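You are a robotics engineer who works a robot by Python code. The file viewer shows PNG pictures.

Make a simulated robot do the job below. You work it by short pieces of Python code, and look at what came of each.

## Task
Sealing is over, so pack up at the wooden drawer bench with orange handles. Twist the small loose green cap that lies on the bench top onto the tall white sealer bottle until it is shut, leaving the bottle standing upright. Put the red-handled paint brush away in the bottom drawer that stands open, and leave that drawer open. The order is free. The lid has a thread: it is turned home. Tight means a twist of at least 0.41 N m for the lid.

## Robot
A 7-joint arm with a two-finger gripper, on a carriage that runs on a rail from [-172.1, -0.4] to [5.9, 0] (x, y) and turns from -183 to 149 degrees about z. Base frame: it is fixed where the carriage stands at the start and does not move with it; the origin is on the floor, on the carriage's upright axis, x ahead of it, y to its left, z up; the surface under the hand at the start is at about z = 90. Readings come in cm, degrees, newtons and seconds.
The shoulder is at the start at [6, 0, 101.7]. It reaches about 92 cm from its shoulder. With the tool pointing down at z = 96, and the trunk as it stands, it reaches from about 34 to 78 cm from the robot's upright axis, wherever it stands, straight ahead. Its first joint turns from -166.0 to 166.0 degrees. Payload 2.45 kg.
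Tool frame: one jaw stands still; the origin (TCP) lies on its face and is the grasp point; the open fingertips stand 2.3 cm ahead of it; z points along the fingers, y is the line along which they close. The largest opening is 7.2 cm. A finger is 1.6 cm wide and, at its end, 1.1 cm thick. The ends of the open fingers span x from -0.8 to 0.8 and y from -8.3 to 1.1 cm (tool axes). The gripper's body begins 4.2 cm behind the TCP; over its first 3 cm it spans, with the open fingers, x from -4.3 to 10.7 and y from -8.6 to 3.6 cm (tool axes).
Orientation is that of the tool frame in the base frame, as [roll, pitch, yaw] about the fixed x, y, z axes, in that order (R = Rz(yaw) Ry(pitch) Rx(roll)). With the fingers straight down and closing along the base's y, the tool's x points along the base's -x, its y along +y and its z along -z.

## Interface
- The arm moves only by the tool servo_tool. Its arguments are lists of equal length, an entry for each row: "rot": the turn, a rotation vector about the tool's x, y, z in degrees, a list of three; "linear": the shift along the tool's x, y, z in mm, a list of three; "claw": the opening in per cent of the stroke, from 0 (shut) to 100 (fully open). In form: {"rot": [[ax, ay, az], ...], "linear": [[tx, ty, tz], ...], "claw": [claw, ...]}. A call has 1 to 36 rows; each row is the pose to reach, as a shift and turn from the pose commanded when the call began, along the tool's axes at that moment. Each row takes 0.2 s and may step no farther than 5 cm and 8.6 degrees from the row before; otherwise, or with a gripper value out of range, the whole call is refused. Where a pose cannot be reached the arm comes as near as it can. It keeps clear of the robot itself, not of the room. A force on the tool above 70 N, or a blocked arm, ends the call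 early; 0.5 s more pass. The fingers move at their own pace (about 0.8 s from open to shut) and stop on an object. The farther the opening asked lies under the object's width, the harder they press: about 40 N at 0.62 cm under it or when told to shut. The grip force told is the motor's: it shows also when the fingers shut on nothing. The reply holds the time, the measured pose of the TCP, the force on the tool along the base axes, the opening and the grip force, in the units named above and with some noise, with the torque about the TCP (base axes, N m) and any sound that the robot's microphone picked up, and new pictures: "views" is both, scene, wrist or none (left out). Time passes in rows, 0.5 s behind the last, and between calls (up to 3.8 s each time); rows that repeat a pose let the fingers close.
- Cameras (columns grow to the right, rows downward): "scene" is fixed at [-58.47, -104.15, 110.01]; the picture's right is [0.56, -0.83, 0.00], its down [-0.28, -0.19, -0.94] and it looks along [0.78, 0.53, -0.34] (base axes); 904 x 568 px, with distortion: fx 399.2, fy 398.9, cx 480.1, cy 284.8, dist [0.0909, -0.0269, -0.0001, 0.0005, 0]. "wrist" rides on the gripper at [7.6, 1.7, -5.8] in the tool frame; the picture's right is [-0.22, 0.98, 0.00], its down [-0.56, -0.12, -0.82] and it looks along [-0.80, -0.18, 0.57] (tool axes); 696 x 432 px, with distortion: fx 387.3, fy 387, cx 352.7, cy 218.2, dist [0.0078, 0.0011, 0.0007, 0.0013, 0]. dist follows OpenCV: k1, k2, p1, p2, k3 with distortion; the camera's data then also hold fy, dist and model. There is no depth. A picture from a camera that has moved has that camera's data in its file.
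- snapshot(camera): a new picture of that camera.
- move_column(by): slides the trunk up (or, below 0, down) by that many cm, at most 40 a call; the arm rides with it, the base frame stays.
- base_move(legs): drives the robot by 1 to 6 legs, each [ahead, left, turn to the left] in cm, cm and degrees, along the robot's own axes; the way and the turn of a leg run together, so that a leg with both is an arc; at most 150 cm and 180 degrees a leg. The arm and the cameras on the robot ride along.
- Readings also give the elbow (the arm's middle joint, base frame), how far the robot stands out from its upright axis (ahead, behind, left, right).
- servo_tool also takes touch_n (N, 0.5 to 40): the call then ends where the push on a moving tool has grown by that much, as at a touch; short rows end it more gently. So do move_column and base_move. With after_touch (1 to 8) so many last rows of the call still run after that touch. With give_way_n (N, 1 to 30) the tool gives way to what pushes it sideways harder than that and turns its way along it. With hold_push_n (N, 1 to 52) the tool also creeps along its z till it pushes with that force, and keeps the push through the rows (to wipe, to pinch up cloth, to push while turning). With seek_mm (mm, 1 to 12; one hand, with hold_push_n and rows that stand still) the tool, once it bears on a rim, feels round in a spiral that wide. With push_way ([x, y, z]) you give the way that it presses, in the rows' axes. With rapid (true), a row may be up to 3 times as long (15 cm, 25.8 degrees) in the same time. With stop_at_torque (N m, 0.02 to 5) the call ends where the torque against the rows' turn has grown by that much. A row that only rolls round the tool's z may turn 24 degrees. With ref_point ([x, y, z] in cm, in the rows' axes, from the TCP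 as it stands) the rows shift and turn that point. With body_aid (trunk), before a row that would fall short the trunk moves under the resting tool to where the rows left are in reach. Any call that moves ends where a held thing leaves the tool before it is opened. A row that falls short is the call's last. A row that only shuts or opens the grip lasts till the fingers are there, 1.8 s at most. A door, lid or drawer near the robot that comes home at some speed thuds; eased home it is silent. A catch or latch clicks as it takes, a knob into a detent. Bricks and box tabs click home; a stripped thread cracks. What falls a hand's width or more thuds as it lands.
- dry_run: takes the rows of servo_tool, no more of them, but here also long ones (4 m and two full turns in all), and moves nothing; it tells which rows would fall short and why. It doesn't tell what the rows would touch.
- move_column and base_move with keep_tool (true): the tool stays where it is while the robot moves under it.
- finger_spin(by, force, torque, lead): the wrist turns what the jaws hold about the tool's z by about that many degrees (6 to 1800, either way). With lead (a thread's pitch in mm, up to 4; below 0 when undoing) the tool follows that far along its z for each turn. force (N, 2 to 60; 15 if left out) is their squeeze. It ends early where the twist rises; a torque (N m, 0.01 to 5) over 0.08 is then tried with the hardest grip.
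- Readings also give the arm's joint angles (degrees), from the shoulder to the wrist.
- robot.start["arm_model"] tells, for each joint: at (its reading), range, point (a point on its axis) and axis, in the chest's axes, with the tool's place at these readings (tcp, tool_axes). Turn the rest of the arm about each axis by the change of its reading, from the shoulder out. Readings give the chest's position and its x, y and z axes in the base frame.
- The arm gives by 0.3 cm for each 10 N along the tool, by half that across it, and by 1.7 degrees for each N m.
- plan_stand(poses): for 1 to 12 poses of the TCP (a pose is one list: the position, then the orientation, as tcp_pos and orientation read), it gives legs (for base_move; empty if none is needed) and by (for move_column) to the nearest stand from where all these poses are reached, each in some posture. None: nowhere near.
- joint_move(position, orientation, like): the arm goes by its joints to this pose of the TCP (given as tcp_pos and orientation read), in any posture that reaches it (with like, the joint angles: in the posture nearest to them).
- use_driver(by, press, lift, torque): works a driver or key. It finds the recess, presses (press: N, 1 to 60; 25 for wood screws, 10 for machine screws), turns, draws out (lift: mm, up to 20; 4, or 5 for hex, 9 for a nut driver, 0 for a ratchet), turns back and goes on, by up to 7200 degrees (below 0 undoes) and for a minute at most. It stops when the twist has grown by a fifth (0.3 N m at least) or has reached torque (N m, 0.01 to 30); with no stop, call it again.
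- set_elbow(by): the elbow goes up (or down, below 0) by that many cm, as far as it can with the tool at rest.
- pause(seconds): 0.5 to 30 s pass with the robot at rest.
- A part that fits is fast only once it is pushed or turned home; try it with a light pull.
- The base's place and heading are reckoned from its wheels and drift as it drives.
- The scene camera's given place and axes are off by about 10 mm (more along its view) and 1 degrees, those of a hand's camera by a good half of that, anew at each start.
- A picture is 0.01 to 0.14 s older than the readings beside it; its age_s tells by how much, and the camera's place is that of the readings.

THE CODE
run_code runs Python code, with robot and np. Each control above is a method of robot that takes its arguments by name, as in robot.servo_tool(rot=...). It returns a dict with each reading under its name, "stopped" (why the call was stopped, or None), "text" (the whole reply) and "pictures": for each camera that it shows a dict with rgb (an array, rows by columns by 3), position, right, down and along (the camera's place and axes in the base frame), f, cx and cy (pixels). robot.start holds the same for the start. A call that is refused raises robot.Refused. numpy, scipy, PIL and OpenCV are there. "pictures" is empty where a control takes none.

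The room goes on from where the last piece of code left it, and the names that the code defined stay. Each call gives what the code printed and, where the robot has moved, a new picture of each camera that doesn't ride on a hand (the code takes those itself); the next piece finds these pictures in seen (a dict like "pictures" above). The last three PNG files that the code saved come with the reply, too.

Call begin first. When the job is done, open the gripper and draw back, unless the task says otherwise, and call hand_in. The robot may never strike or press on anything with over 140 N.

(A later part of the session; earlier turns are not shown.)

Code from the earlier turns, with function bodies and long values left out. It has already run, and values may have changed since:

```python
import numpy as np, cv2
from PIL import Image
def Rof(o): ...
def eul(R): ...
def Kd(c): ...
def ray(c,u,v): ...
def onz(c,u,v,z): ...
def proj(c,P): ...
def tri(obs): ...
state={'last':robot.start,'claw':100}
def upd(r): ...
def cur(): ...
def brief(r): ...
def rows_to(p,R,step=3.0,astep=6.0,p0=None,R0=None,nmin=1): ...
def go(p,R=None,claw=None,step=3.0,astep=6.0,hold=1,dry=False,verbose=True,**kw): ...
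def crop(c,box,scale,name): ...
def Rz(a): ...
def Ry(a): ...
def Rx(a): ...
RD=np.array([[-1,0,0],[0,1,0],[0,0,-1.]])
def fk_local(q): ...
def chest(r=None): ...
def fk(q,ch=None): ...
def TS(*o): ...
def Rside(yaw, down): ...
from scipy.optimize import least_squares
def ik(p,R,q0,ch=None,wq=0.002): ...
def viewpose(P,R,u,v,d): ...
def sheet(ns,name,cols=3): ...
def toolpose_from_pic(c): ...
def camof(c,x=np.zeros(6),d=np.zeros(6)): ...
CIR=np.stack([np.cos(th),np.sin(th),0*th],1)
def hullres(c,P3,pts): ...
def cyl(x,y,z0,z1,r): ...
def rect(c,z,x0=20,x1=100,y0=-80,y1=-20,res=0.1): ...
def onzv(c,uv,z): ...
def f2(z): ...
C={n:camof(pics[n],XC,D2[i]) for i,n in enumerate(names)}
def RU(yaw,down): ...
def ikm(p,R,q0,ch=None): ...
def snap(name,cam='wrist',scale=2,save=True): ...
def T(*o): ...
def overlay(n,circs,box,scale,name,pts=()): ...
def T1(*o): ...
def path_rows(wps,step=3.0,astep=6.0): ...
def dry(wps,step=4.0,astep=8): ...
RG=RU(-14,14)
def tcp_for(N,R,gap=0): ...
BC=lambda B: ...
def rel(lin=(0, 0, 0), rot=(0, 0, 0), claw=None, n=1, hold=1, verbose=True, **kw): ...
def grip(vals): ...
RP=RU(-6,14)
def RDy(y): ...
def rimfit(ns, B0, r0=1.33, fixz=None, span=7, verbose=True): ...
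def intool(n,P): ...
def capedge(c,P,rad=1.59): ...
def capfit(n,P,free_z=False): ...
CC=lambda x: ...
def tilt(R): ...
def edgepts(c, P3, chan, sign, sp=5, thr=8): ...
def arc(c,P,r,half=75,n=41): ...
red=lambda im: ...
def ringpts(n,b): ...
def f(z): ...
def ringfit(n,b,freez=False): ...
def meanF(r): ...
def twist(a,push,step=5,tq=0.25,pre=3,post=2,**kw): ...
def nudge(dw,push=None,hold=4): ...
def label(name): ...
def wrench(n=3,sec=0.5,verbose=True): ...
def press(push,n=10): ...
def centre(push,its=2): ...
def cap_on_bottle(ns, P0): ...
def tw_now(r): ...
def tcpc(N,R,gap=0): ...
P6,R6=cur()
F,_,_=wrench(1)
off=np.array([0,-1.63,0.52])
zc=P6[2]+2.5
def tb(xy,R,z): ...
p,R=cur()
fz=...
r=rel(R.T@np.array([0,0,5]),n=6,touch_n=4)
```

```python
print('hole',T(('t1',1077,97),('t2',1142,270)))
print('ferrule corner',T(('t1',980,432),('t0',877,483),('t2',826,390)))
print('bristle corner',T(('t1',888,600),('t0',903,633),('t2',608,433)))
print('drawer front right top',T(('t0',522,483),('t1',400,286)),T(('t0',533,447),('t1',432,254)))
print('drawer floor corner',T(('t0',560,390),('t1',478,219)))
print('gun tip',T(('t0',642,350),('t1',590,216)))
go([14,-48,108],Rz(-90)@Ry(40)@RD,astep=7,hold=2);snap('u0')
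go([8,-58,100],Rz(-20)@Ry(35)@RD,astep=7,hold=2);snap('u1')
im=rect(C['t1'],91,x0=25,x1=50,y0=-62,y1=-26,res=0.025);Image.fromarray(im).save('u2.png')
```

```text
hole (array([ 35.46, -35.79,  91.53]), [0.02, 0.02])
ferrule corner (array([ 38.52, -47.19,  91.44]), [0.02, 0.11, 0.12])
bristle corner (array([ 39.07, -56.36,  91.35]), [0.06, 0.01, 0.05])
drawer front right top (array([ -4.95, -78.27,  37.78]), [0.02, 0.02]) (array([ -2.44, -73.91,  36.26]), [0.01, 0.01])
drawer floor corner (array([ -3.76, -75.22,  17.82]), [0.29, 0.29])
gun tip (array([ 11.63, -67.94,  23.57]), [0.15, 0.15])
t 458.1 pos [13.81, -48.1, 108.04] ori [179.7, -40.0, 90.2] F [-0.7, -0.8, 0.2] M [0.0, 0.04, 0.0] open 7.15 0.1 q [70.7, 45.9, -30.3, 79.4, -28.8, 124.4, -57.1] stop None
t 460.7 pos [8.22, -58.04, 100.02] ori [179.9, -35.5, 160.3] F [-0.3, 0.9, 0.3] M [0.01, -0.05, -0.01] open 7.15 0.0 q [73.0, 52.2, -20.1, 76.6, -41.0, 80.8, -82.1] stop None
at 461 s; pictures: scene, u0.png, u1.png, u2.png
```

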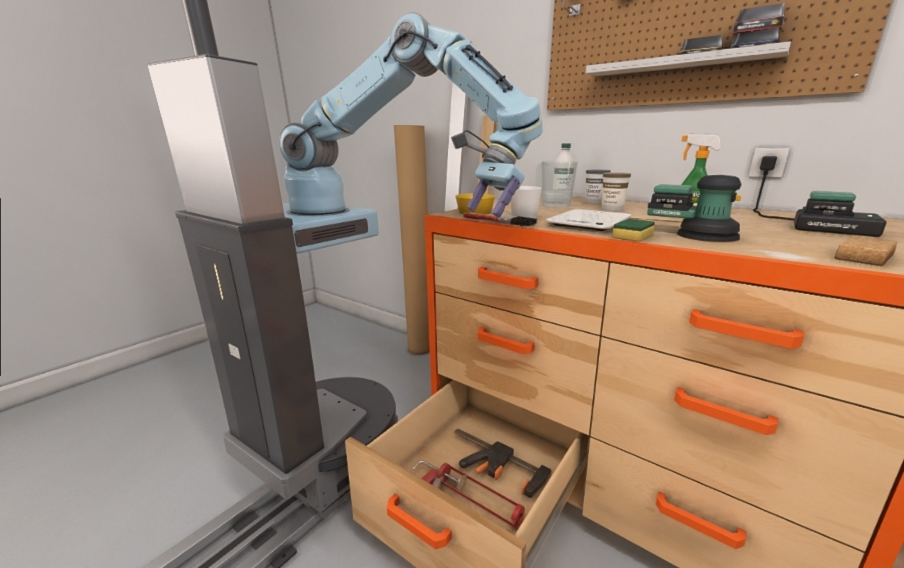

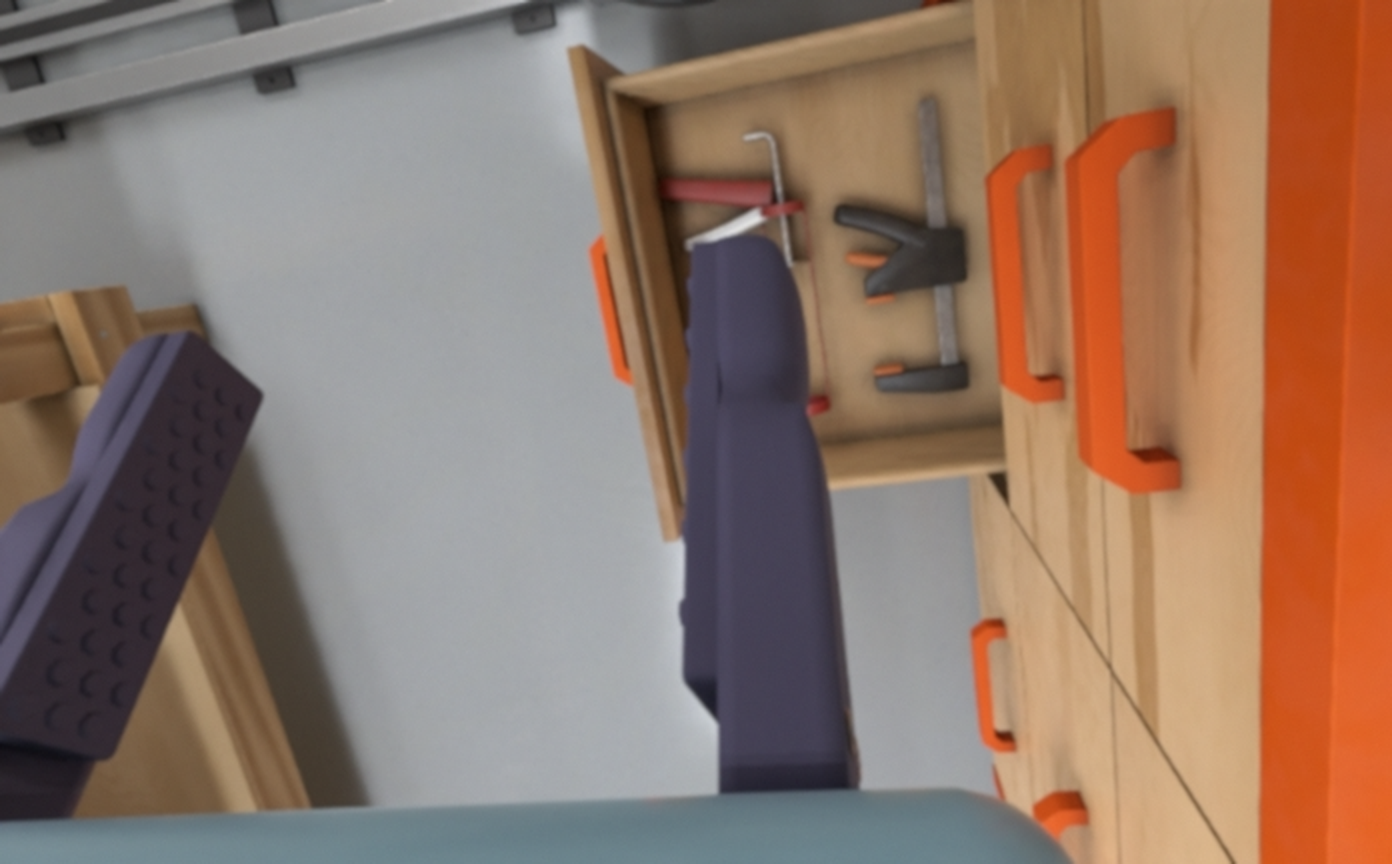

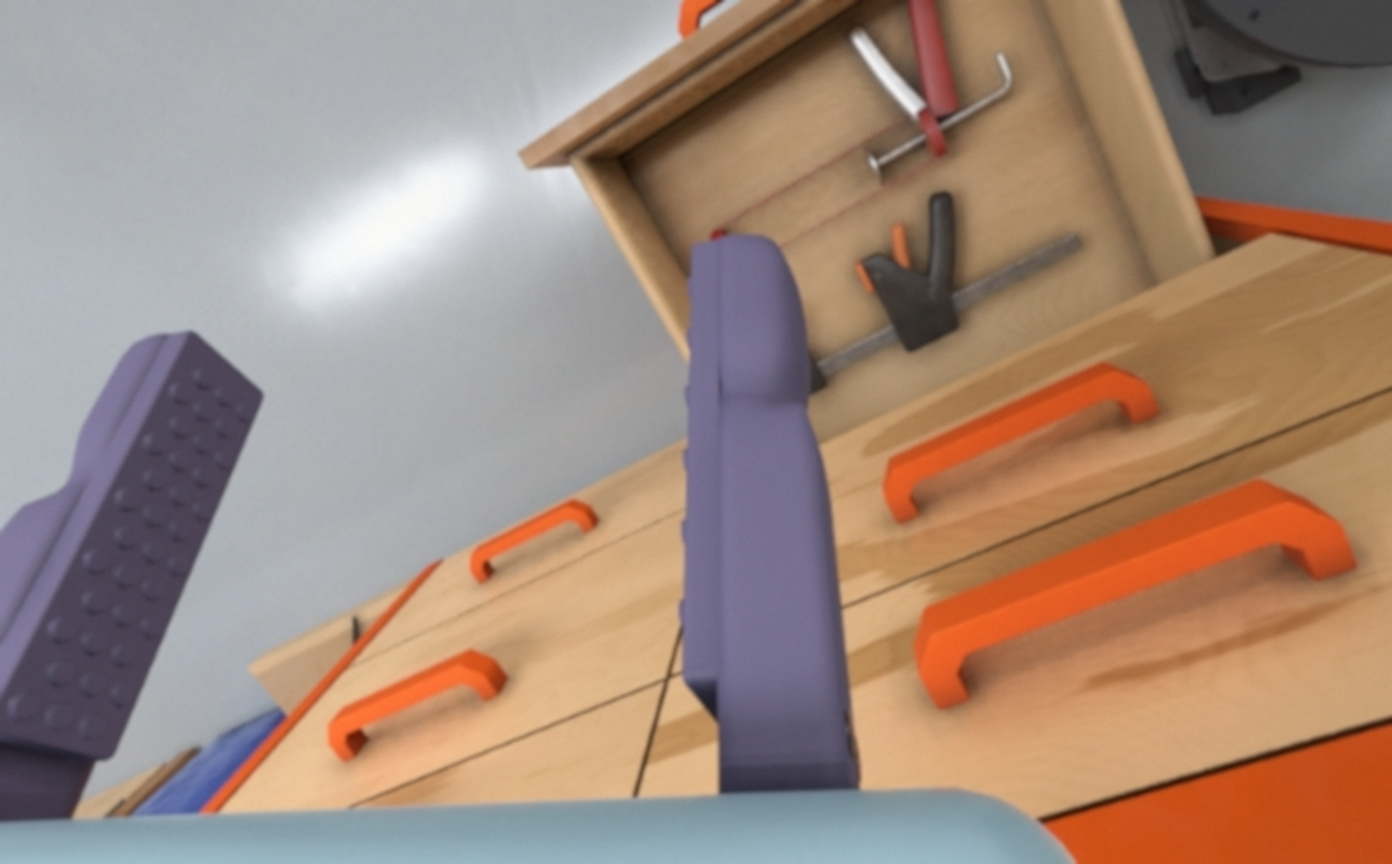

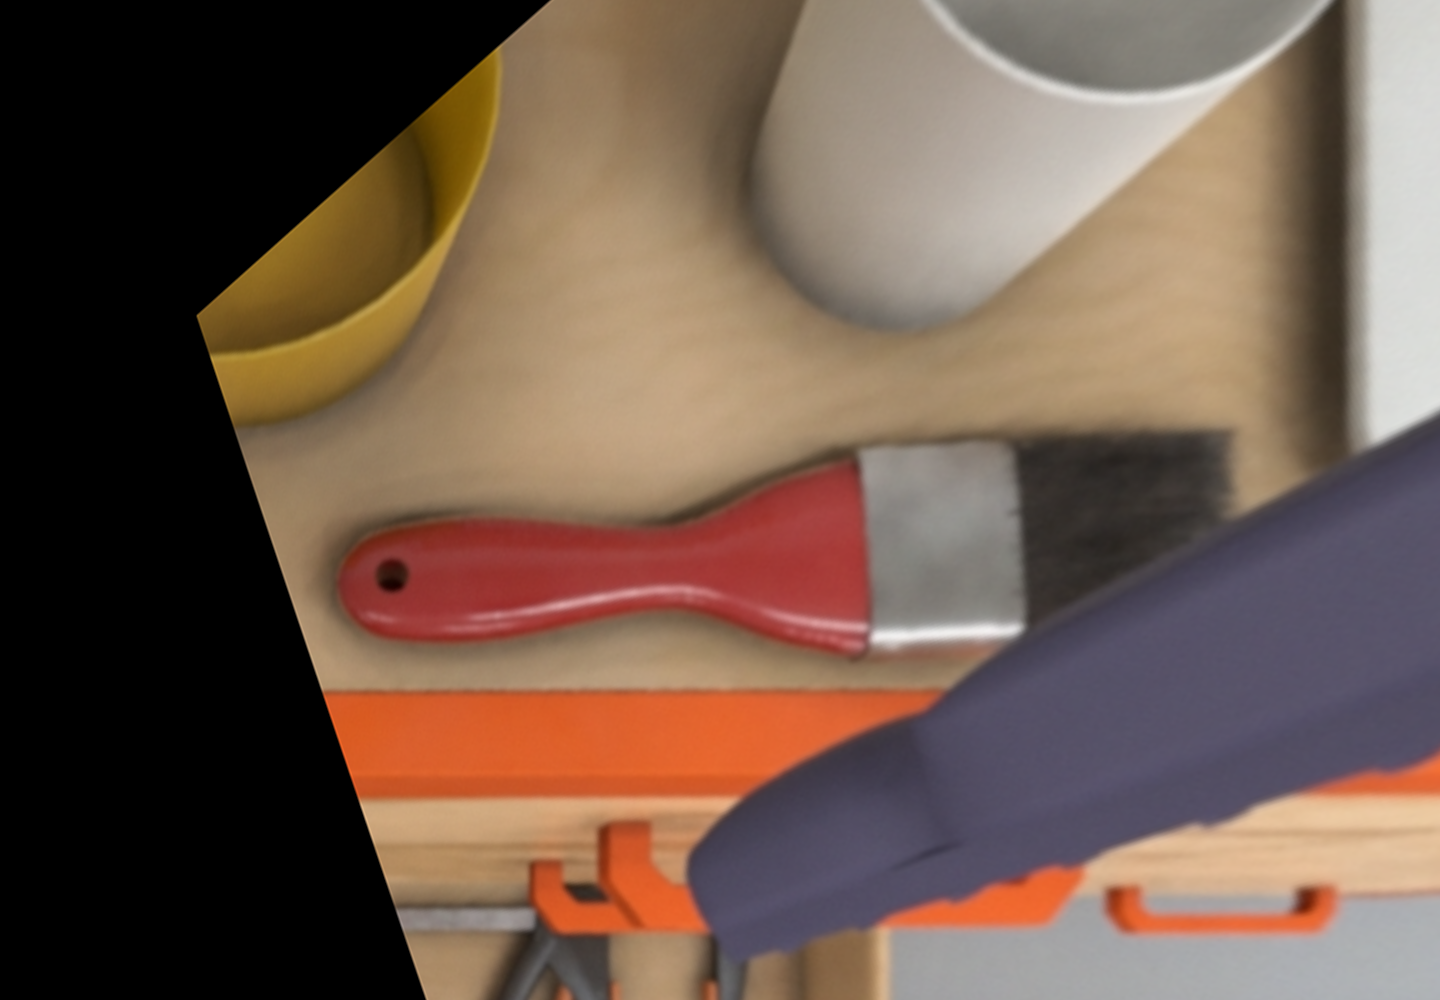

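```python
print('clamp bar end',T(('u0',928,97),('u1',1080,238),('t2',899,57)))
print('gun hook',T(('u0',746,136),('u1',1001,56),('t0',555,105)))
print('trigger end',T(('u0',688,246),('u1',856,33),('t0',515,210)))
print('clamp grip end',T(('u0',838,213),('u1',941,194),('t1',691,46)))
print('floor corner fr',T(('t0',560,390),('t1',478,219),('u1',620,158)))
print('floor corner fl',T(('t0',458,80),('u0',647,107)))
print('front top left',T(('t0',352,58),('u0',570,47)),'right',T(('t0',522,483),('u0',665,540),('u1',520,153)))
print('side top left',T(('t0',400,82),('u0',610,84)))
print('handle top',T(('u0',1067,160),('u1',1262,480),('t2',822,64)))
print('other bench',T(('u0',126,287),('t0',66,247)),T(('u0',197,306),('t0',66,247)))
zf=20
ims=[rect(C[n],zf,x0=-10,x1=40,y0=-82,y1=-22,res=0.08) for n in ('u0','u1')]
for im in ims:
    for x in range(-10,41,10): cv2.line(im,(0,int((40-x)/.08)),(749,int((40-x)/.08)),(0,0,255),1);cv2.putText(im,str(x),(2,int((40-x)/.08)-3),0,.5,(0,0,255))
    for y in range(-80,-21,10): cv2.line(im,(int((-22-y)/.08),0),(int((-22-y)/.08),624),(0,0,255),1);cv2.putText(im,str(y),(int((-22-y)/.08)+2,14),0,.5,(0,0,255))
Image.fromarray(np.hstack(ims)).save('dr.png')
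```

```text
clamp bar end (array([ 28.81, -35.5 ,  17.8 ]), [0.14, 0.11, 0.11])
gun hook (array([  7.94, -36.05,  19.83]), [0.06, 0.02, 0.04])
trigger end (array([ -1.12, -47.29,  19.9 ]), [0.11, 0.09, 0.06])
clamp grip end (array([ 17.25, -46.34,  19.02]), [0.15, 0.06, 0.09])
floor corner fr (array([ -3.51, -74.93,  18.51]), [0.3, 0.29, 0.02])
floor corner fl (array([ -2.84, -30.98,  20.59]), [0.2, 0.2])
front top left (array([ -6.48, -26.56,  36.17]), [0.01, 0.01]) right (array([ -6.68, -79.52,  35.05]), [0.51, 0.28, 0.24])
side top left (array([ -4.17, -29.75,  32.39]), [0.09, 0.09])
handle top (array([ 27.06, -45.54,  75.85]), [0.05, 0.01, 0.05])
other bench (array([-77.02, -40.86,  16.62]), [4.6, 4.6]) (array([-88.1 , -43.65,  -0.19]), [0.02, 0.02])
at 461 s; pictures: dr.png
```

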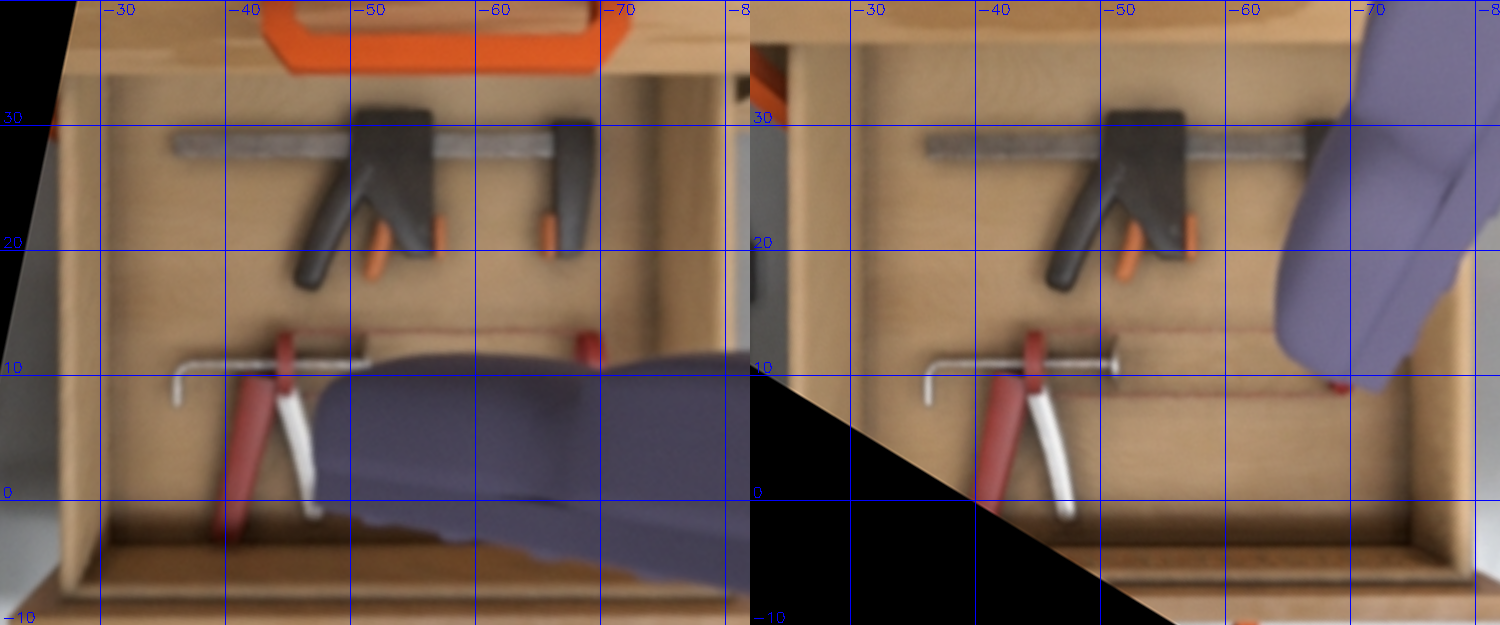

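```python
def circfit(obs,z0):
    f=lambda z:np.concatenate([hullres(C[n],CIR*z[3]+z[:3],np.array(p,float)/2-.25) for n,p in obs])
    s_=least_squares(f,z0);return s_.x,np.std(s_.fun)
print('bowl',circfit([('t0',[(850,100),(880,215),(950,272),(1040,291),(1150,262),(1260,180),(1322,40)]),('t2',[(1108,560),(1140,470),(1230,405),(1340,381),(1130,620),(1260,678)]),('t1',[(1286,200),(1305,90),(1305,265)])],[43,-32,95,6.3]))
print('cup',circfit([('t0',[(984,630),(1020,555),(1135,511),(1263,590),(1220,668),(1100,701)]),('t1',[(1063,670),(1110,595),(1250,553),(1378,635),(1200,754)])],[45.8,-49,98,4.4]))
RB=RDy(93.1)
pb=np.array([35.72,-40.5,92.45])-RB@np.array([0,-1.6,0])
for q0 in ([30,40,-50,100,10,60,150],[60,30,0,110,-10,40,-160]):
    q,e1,e2=ikm(pb,RB,q0);print(np.round(q),round(e1,2),round(e2,2),fk(q)[2][3])
for zs in (108.7,80,70,60,52):
    ch=(np.array([5.6,0,zs]),np.eye(3))
    for z in (19.6,45):
        q,e1,e2=ikm(np.array([2.8,-56.5,z]),RDy(90),[95,70,-10,60,0,60,140],ch);print(zs,z,np.round(q),round(e1,2),round(e2,2),fk(q,ch)[2][3])
```

```text
bowl (array([ 44.97, -31.88,  95.23,   6.14]), np.float64(1.419913462741108))
cup (array([ 45.96, -48.83,  98.65,   4.47]), np.float64(0.7231066980343002))
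[ 25.  51. -51. 114.  45.  52. 141.] 0.0 0.0 [ 40.37 -16.87 132.14]
[  82.   42.   28.  114.  -46.   37. -131.] 0.0 0.0 [ 17.67 -29.24 136.42]
108.7 19.6 [ 99. 118.  -0.  47.   4.   3. 166.] 19.96 11.92 [  6.38 -33.63  86.27]
108.7 45 [ 99. 118.  -1.  24. -11.  44. 159.] 0.04 0.11 [  6.41 -33.64  86.27]
80 19.6 [ 91. 110. -21.  41.  28.  39. 144.] 0.0 0.0 [  9.75 -37.    63.  ]
80 45 [ 83.  73. -27.  84.  38.  40. 125.] 0.0 0.0 [ 15.02 -39.75  88.37]
70 19.6 [ 86.  93. -23.  66.  41.  36. 130.] 0.0 0.0 [ 12.81 -40.34  64.3 ]
70 45 [ 81.  62. -29.  89.  30.  47. 128.] 0.0 0.0 [ 15.71 -37.22  86.11]
60 19.6 [ 84.  80. -25.  79.  41.  38. 126.] 0.0 0.0 [ 14.41 -40.49  63.73]
60 45 [ 80.  52. -31.  90.  18.  56. 131.] 0.0 0.0 [ 15.63 -33.66  82.63]
52 19.6 [ 82.  70. -27.  86.  37.  42. 126.] 0.0 0.0 [ 15.26 -39.22  62.49]
52 45 [ 80.  44. -30.  88.   8.  65. 134.] 0.0 0.0 [ 14.86 -30.53  78.82]
at 461 s; pictures: none, as the robot has not moved
```

```python
go([22,-48,112],RDy(-60),astep=7)
go([33,-41,110],RDy(-160),astep=7)
go(pb+[0,0,14],RB,dry=True)
go(pb+[0,0,14],RB,astep=7,claw=55,hold=2);snap('v0')
print(state['last']['text'])
```

```text
t 463.0 pos [21.88, -47.96, 112.15] ori [180.0, 0.5, 119.8] F [0.4, -0.6, -0.2] M [0.0, -0.01, -0.01] open 7.15 0.1 q [65.2, 24.0, -17.3, 99.3, -9.9, 67.6, -44.0] stop None
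t 466.4 pos [32.86, -40.89, 109.86] ori [179.9, 0.2, 19.9] F [0.5, -0.5, 0.3] M [0.01, 0.0, 0.0] open 7.15 0.1 q [30.9, 26.2, -42.0, 107.1, 3.7, 64.0, 60.4] stop None
every row is in reach
t 470.1 pos [34.39, -40.6, 106.35] ori [-180.0, 0.4, -86.7] F [-0.6, 0.4, 0.5] M [0.0, 0.01, -0.01] open 3.93 0.1 q [14.4, 44.7, -71.1, 108.7, 26.6, 75.6, 140.6] stop None
time: 470.1
tcp_pos: [34.39, -40.6, 106.35]
orientation: [-180.0, 0.4, -86.7]
ft_force: [-0.6, 0.4, 0.5]
mean force: [0.23, 0.34, 0.07]
moment: [0.0, 0.01, -0.01]
opening: 3.93
grip_force: 0.1
joint angles: [14.4, 44.7, -71.1, 108.7, 26.6, 75.6, 140.6]
elbow: [39.27, -10.95, 136.48]
joints allow a turn about the tool's z of: [100.0, -360.0]
trunk travel left (down, up): [-57.0, 2.0]
robot x, y, heading: [5.54, 0.07, 0.1]
stands out: [41.5, 198.8, 21.8, 51.4]
chest position: [5.61, 0.01, 108.68]
chest axes: [[1.0, 0.0, 0.0], [0.0, 1.0, 0.0], [0.0, 0.0, 1.0]]
stops so far: 1, the hardest at 87 N
at 470 s; pictures: scene, v0.png
```

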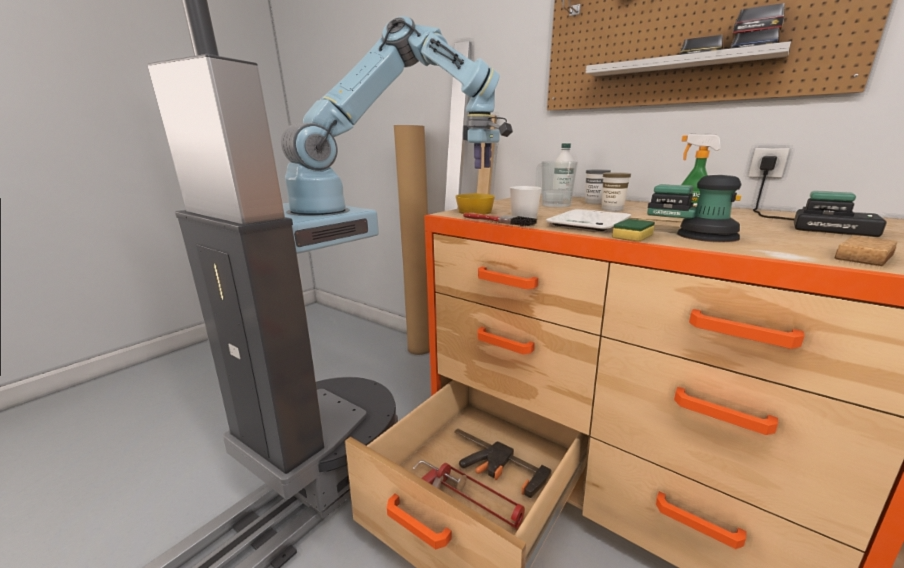

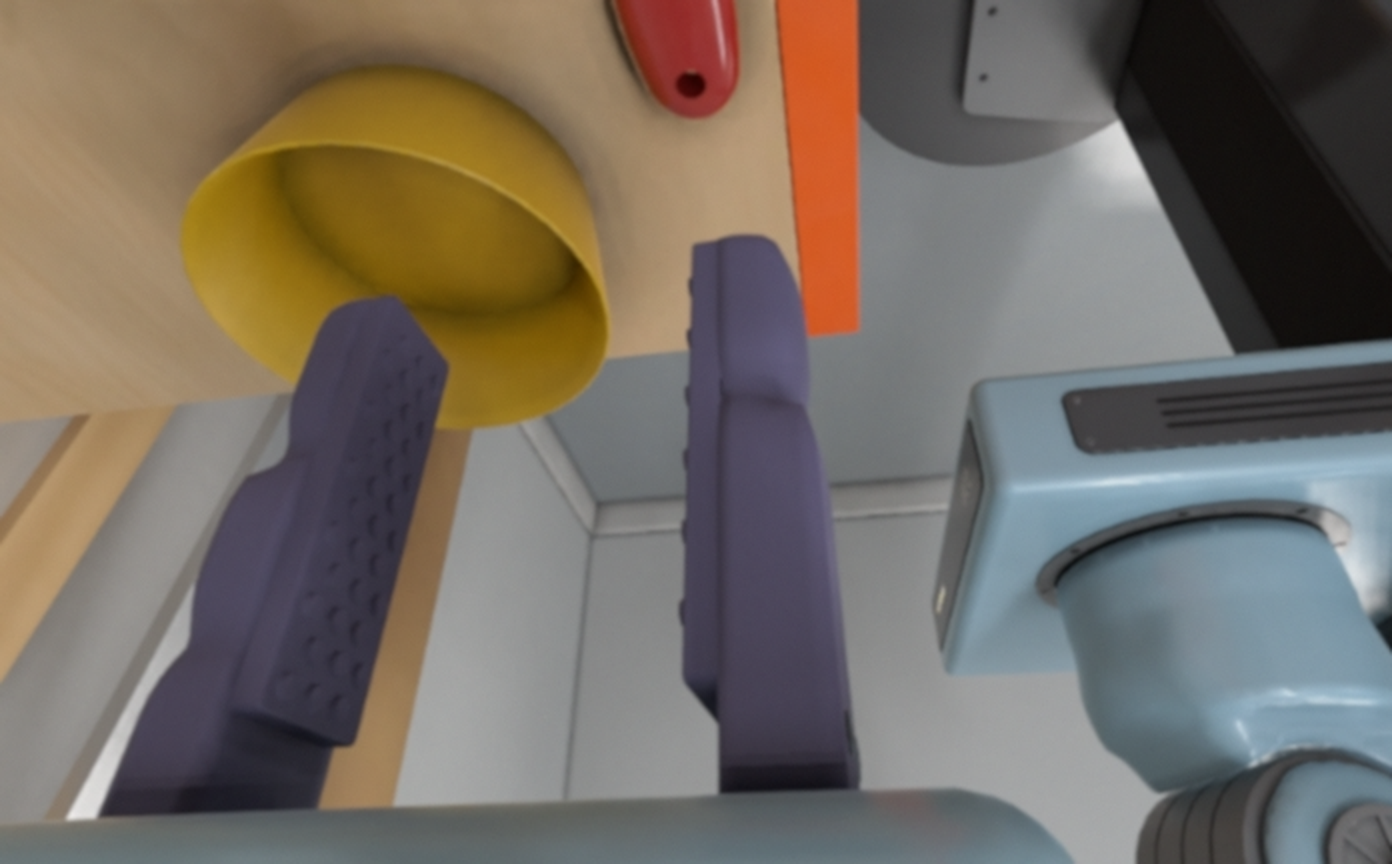

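```python
print(onz(C['v0'],690/2,84/2,91.5))
r=go(pb+[0,0,3.5],RB,step=0.8,hold=2,touch_n=3.5);snap('v1',save=False)
ax_=lambda y:[35.46+(-35.79-y)*np.tan(np.radians(3.1)),y,91.5]
overlay('v1',[],(0,0,696,432),2,'v1',pts=[ax_(y) for y in np.arange(-35.79,-50,-1)])
print(intool('v1',ax_(-40.5)))
sc=snap('s7','scene',save=False);crop(sc,(440,150,570,240),8,'s7')
```

```text
[ 35.49 -35.82  91.5 ]
t 474.9 pos [34.02, -40.58, 95.99] ori [179.9, -0.2, -87.1] F [0.7, 0.1, -0.9] M [-0.02, 0.0, -0.02] open 3.93 0.1 q [18.5, 53.9, -63.4, 114.1, 44.3, 64.3, 134.6] stop None
[-0.03 -1.71  4.43]
at 475 s; pictures: scene, v1.png, s7.png
```

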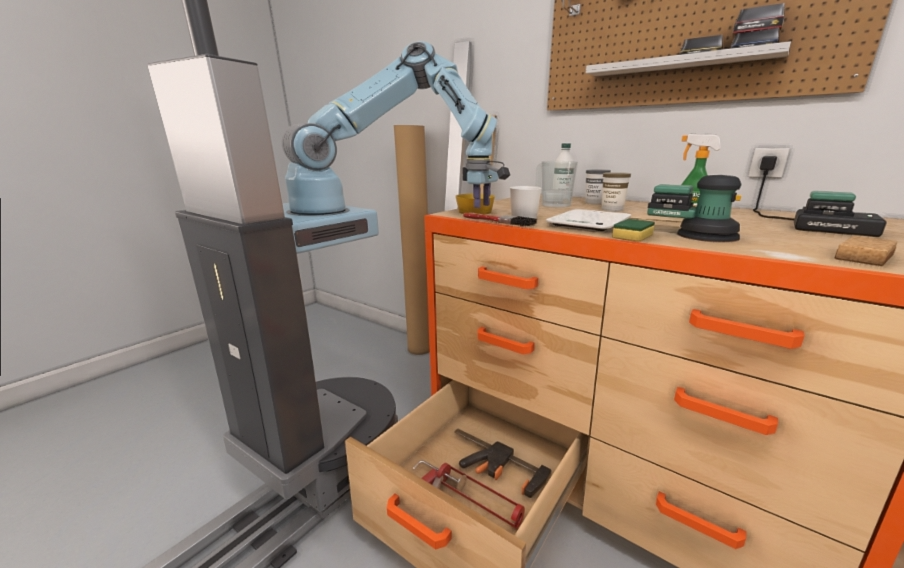

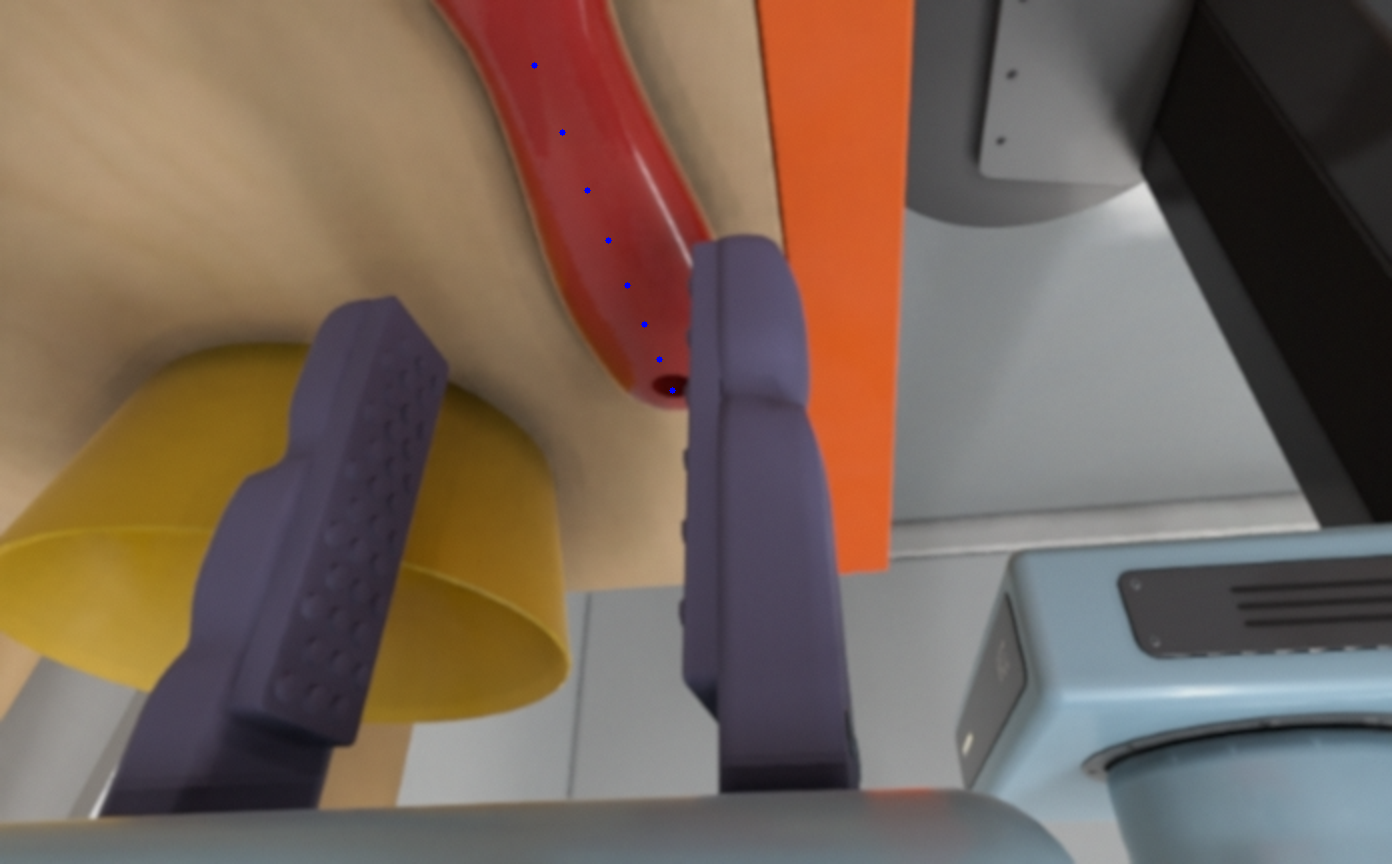

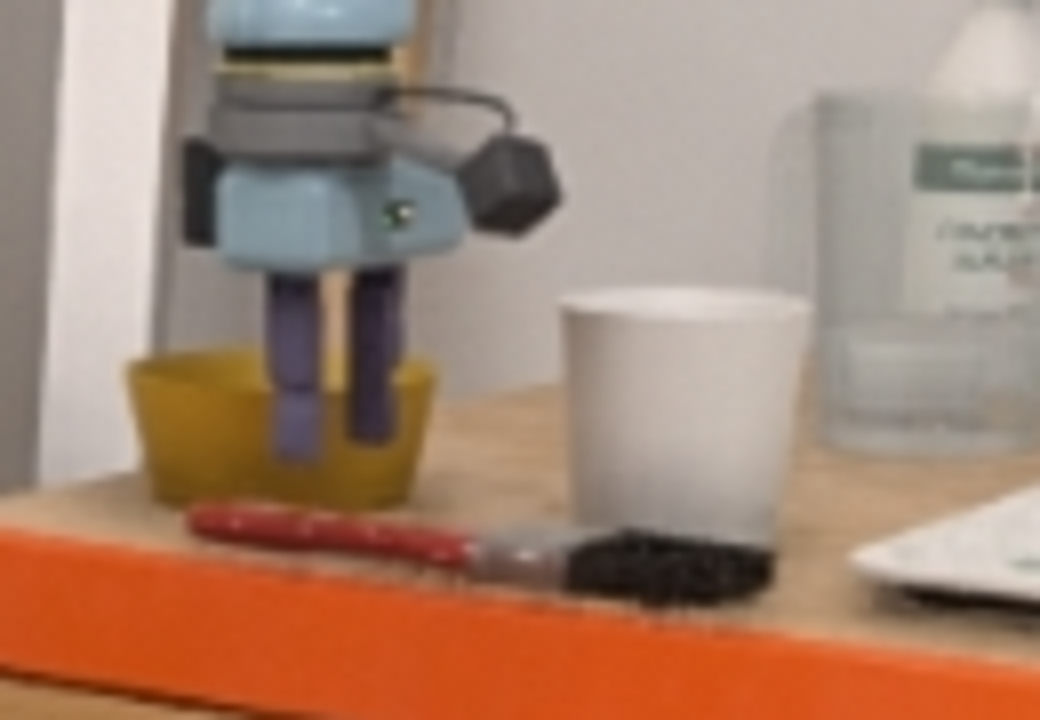

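```python
c=C['v1']
r=rel((0.6,0,c['pt'][2]-92.47),n=10,touch_n=3.5)
snap('v2',save=False)
rel((0,-0.45,0),n=3,claw=42)
grip([38,34,30,27,24,20,10,0,0,0])
snap('v3',save=False)
PBR,RBR=cur()
r=rel((0,0,-4),n=8,hold=2,touch_n=5);wrench(2)
snap('v4',save=False)
Image.fromarray(np.hstack([overlay(n,[],(130,0,430,300),2,None) for n in ('v2','v3','v4')])).save('k.png')
sc=snap('s7','scene',save=False);crop(sc,(440,150,570,240),8,'s7')
```

```text
t 477.3 pos [34.03, -41.27, 92.57] ori [179.9, -0.2, -87.1] F [-0.6, -0.1, 0.3] M [-0.04, -0.01, -0.01] open 3.93 0.1 q [20.9, 57.6, -60.3, 113.5, 49.4, 62.1, 132.5] stop None
t 478.2 pos [34.5, -41.17, 92.6] ori [179.9, -0.2, -87.1] F [0.0, -0.3, -0.7] M [-0.03, 0.0, 0.03] open 3.05 0.0 q [20.5, 57.8, -60.4, 113.1, 49.2, 62.4, 133.3] stop None
t 485.4 pos [34.51, -41.18, 92.6] ori [180.0, -0.3, -87.0] F [0.9, 0.6, -0.8] M [-0.02, -0.02, 0.03] open 2.43 39.3 q [20.5, 57.7, -60.3, 113.1, 49.3, 62.4, 133.2] stop None
t 487.6 pos [34.55, -41.12, 96.54] ori [179.9, -0.2, -87.0] F [-0.2, -0.6, -0.5] M [0.05, 0.0, -0.02] open 2.43 38.6 q [18.7, 54.0, -63.8, 112.5, 42.9, 65.7, 135.5] stop None
   F [-0.18  0.15 -0.72] M [ 0.06  0.02 -0.01] twist -0.013 cop [0.13 1.89] axis [ 36.18 -41.04  95.02] tilt [-0.09 -0.2 ]
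at 489 s; pictures: scene, k.png, s7.png
```

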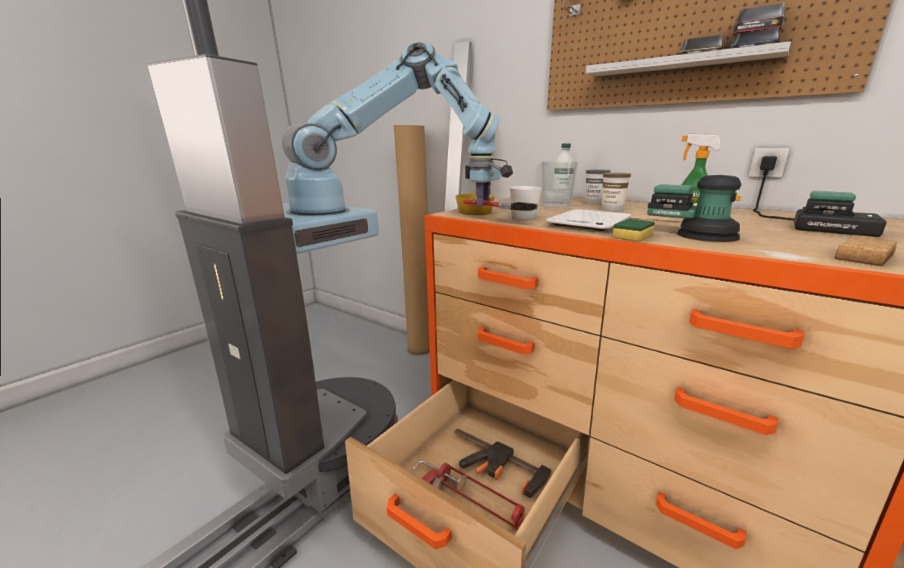

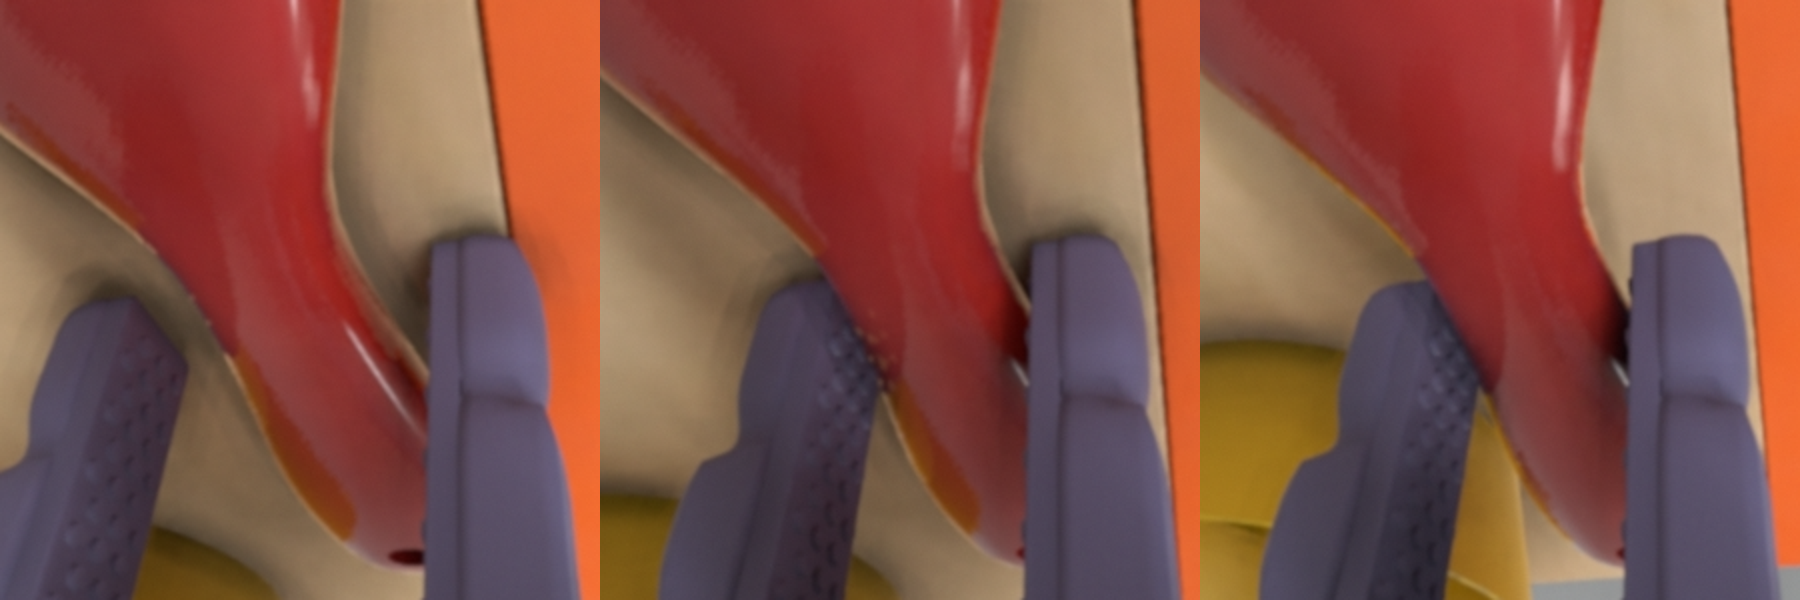

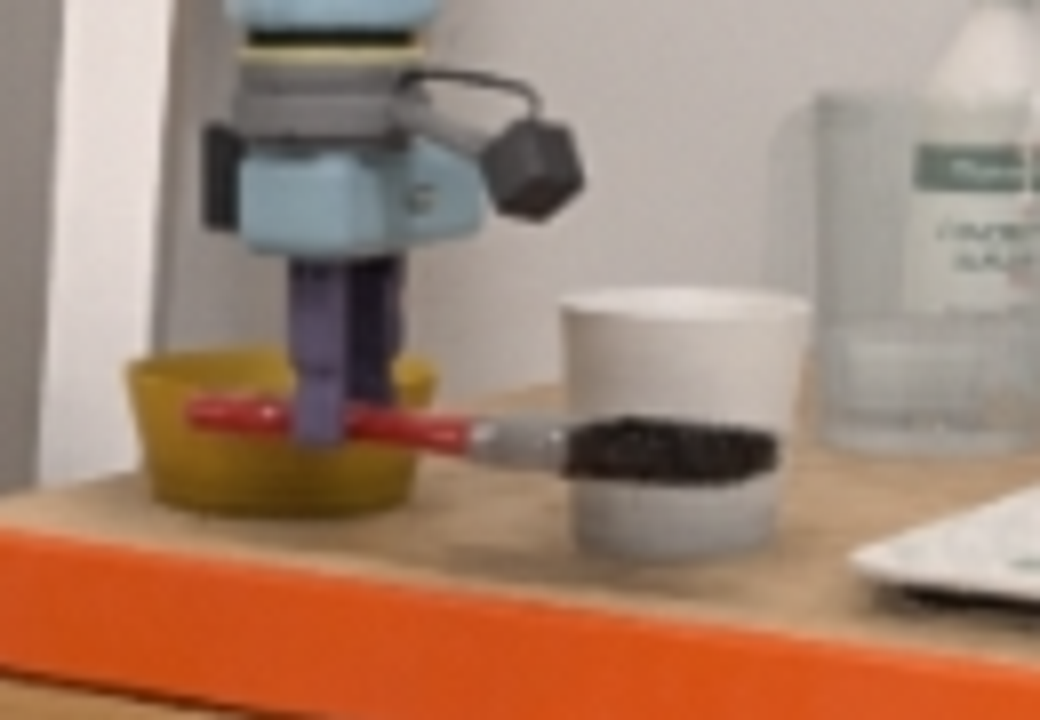

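```python
RE_=RDy(90)
r=go([28,-42,101],RB,step=1.5)
r=go([4,-56.5,97],RE_,step=2,hold=2);print(r['elbow'],r['stands out'])
r=go([4,-56.5,75],RE_,step=2,hold=2);print(r['elbow'],r['stands out'])
snap('w1')
```

```text
t 490.3 pos [27.93, -41.92, 100.95] ori [179.9, -0.2, -87.1] F [0.0, 0.8, -1.7] M [0.05, 0.03, 0.0] open 2.43 39.1 q [23.1, 47.8, -67.5, 115.0, 36.2, 67.0, 130.1] stop None
t 493.9 pos [4.01, -56.69, 96.87] ori [-179.9, 0.1, -89.6] F [0.2, -0.3, -0.7] M [0.1, 0.0, 0.0] open 2.43 39.5 q [65.6, 59.1, -57.3, 89.2, 33.4, 74.3, 112.3] stop None
[23.57, -33.93, 127.93] [26.3, 198.8, 21.9, 67.5]
t 496.6 pos [4.14, -56.41, 75.11] ori [-179.9, 0.3, -90.0] F [-1.1, 0.7, -0.3] M [0.05, 0.04, -0.02] open 2.43 39.1 q [70.3, 79.6, -46.9, 85.2, 56.3, 57.6, 110.2] stop None
[22.96, -38.81, 113.38] [25.4, 198.8, 21.8, 67.3]
at 497 s; pictures: scene, w1.png
```

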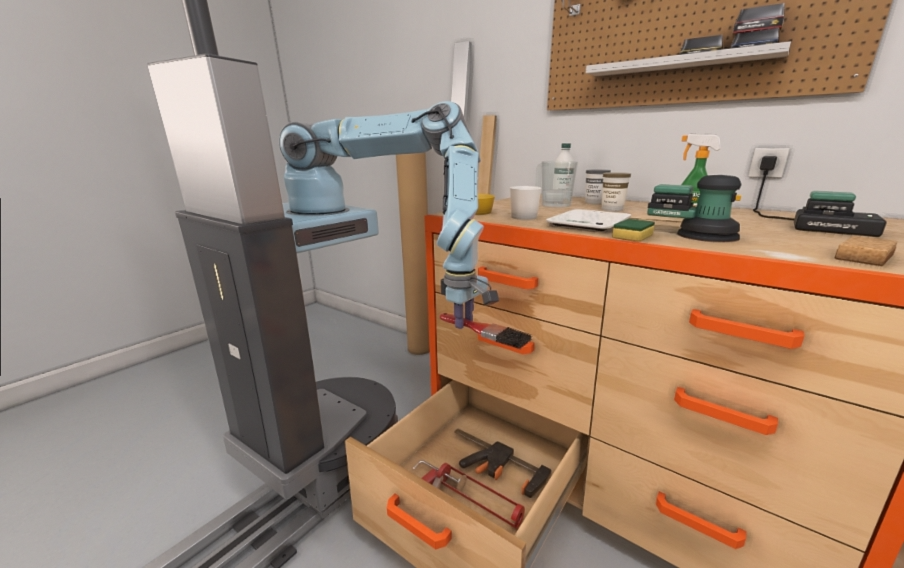

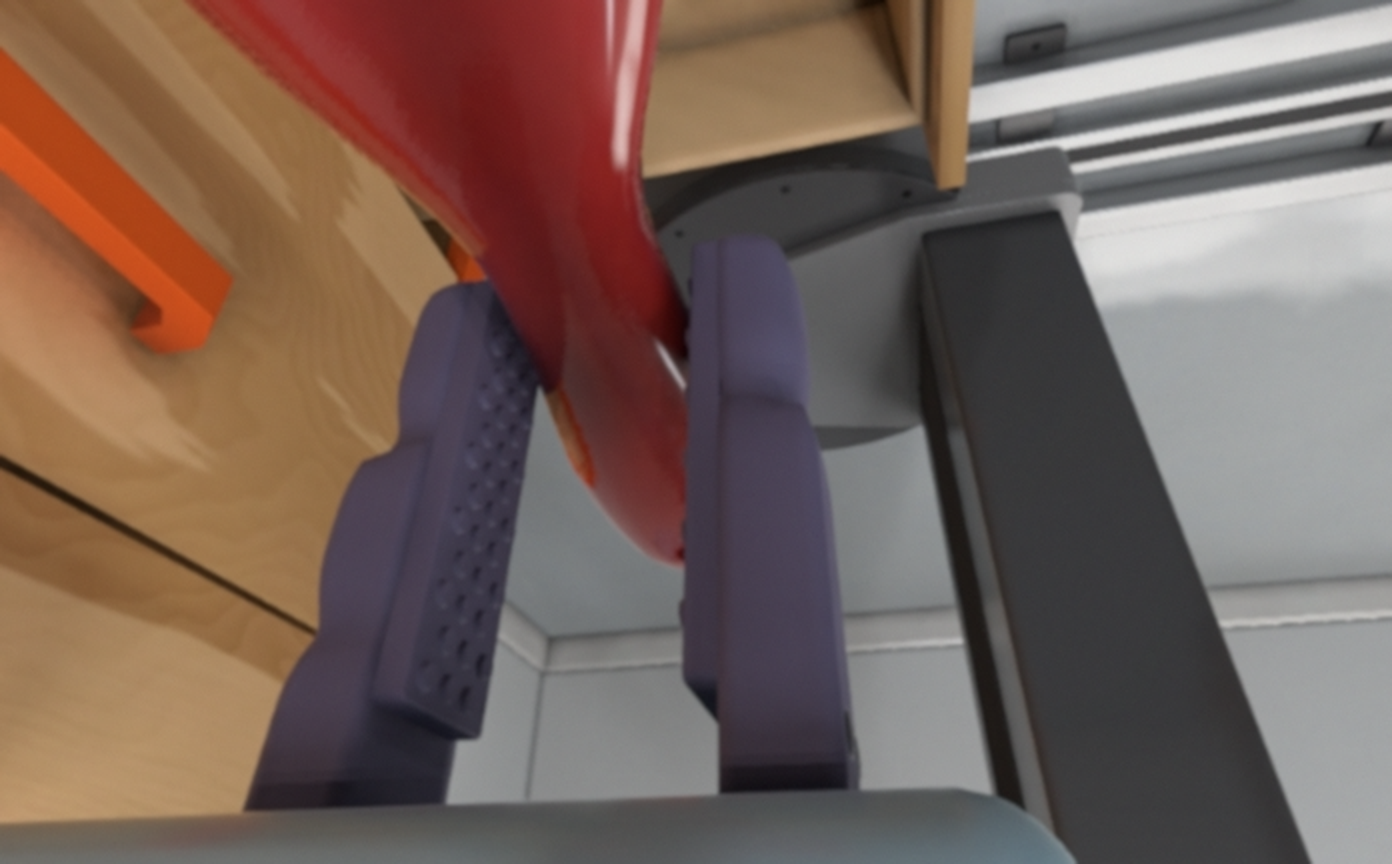

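```python
r=upd(robot.base_move(legs=[[-10,0,0]],keep_tool=True));brief(r);print(r['elbow'],r['robot x, y, heading'])
r=upd(robot.set_elbow(by=2));brief(r);print(r['elbow'],r['stands out'])
```

```text
t 499.3 pos [4.09, -56.39, 75.16] ori [-179.9, 0.3, -90.1] F [-0.5, -0.1, -0.8] M [0.06, 0.02, -0.01] open 2.43 38.8 q [59.8, 79.4, -47.1, 86.4, 57.1, 57.5, 119.3] stop None
[19.3, -36.37, 113.79] [-4.52, -0.1, 0.1]
t 499.9 pos [4.2, -56.46, 75.05] ori [-179.9, 0.3, -90.1] F [0.5, 0.7, -0.5] M [0.02, -0.02, 0.0] open 2.43 38.9 q [62.3, 76.7, -42.1, 86.5, 53.3, 52.8, 122.8] stop None
[18.03, -36.91, 114.93] [31.4, 188.7, 21.9, 67.3]
at 500 s; pictures: scene
```

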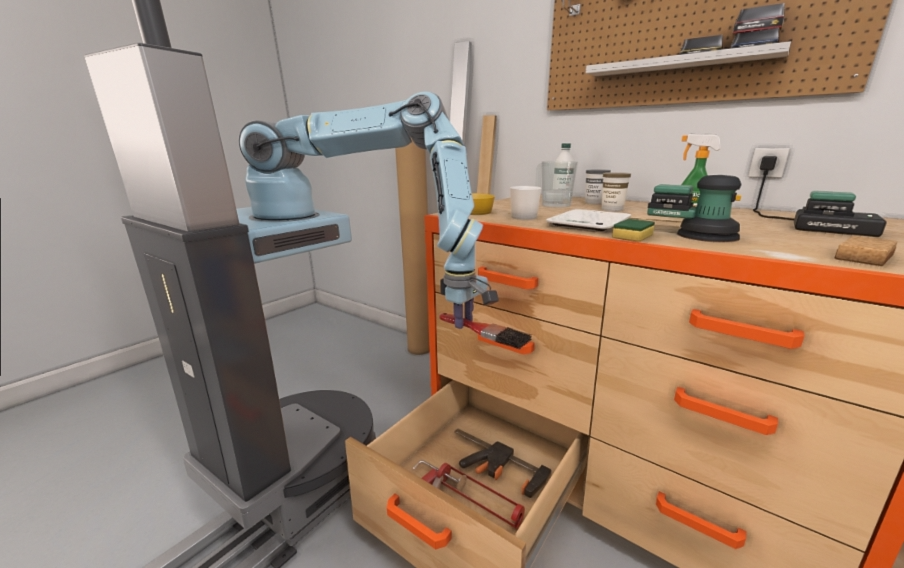

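```python
r=upd(robot.base_move(legs=[[-5,0,0]],keep_tool=True));brief(r);print(r['elbow'],r['robot x, y, heading'])
r=upd(robot.set_elbow(by=3));brief(r);print(r['elbow'],r['stands out'])
print(r['text'])
```

```text
t 501.6 pos [4.19, -56.39, 74.99] ori [-179.9, 0.3, -90.0] F [0.2, -0.4, -1.0] M [0.05, 0.01, 0.01] open 2.43 39.5 q [57.2, 77.4, -42.7, 85.4, 53.1, 53.7, 128.0] stop None
[16.55, -35.21, 115.03] [-10.1, -0.38, -0.2]
t 502.7 pos [4.18, -56.36, 75.02] ori [-179.9, 0.2, -90.0] F [-0.5, -0.2, -1.3] M [0.02, 0.02, -0.02] open 2.43 39.2 q [63.0, 73.0, -32.1, 85.5, 43.3, 44.8, 136.8] stop None
[12.89, -36.29, 117.07] [36.3, 183.8, 21.8, 67.2]
time: 502.7
tcp_pos: [4.18, -56.36, 75.02]
orientation: [-179.9, 0.2, -90.0]
ft_force: [-0.5, -0.2, -1.3]
moment: [0.02, 0.02, -0.02]
opening: 2.43
grip_force: 39.2
joint angles: [63.0, 73.0, -32.1, 85.5, 43.3, 44.8, 136.8]
elbow: [12.89, -36.29, 117.07]
trunk travel left (down, up): [-56.9, 2.1]
robot x, y, heading: [-10.11, -0.38, -0.2]
stands out: [36.3, 183.8, 21.8, 67.2]
chest position: [-9.35, 0.0, 108.47]
chest axes: [[1.0, 0.0, 0.0001], [0.0, 1.0, 0.0], [-0.0001, 0.0, 1.0]]
stops so far: 1, the hardest at 87 N
at 503 s; pictures: scene
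```

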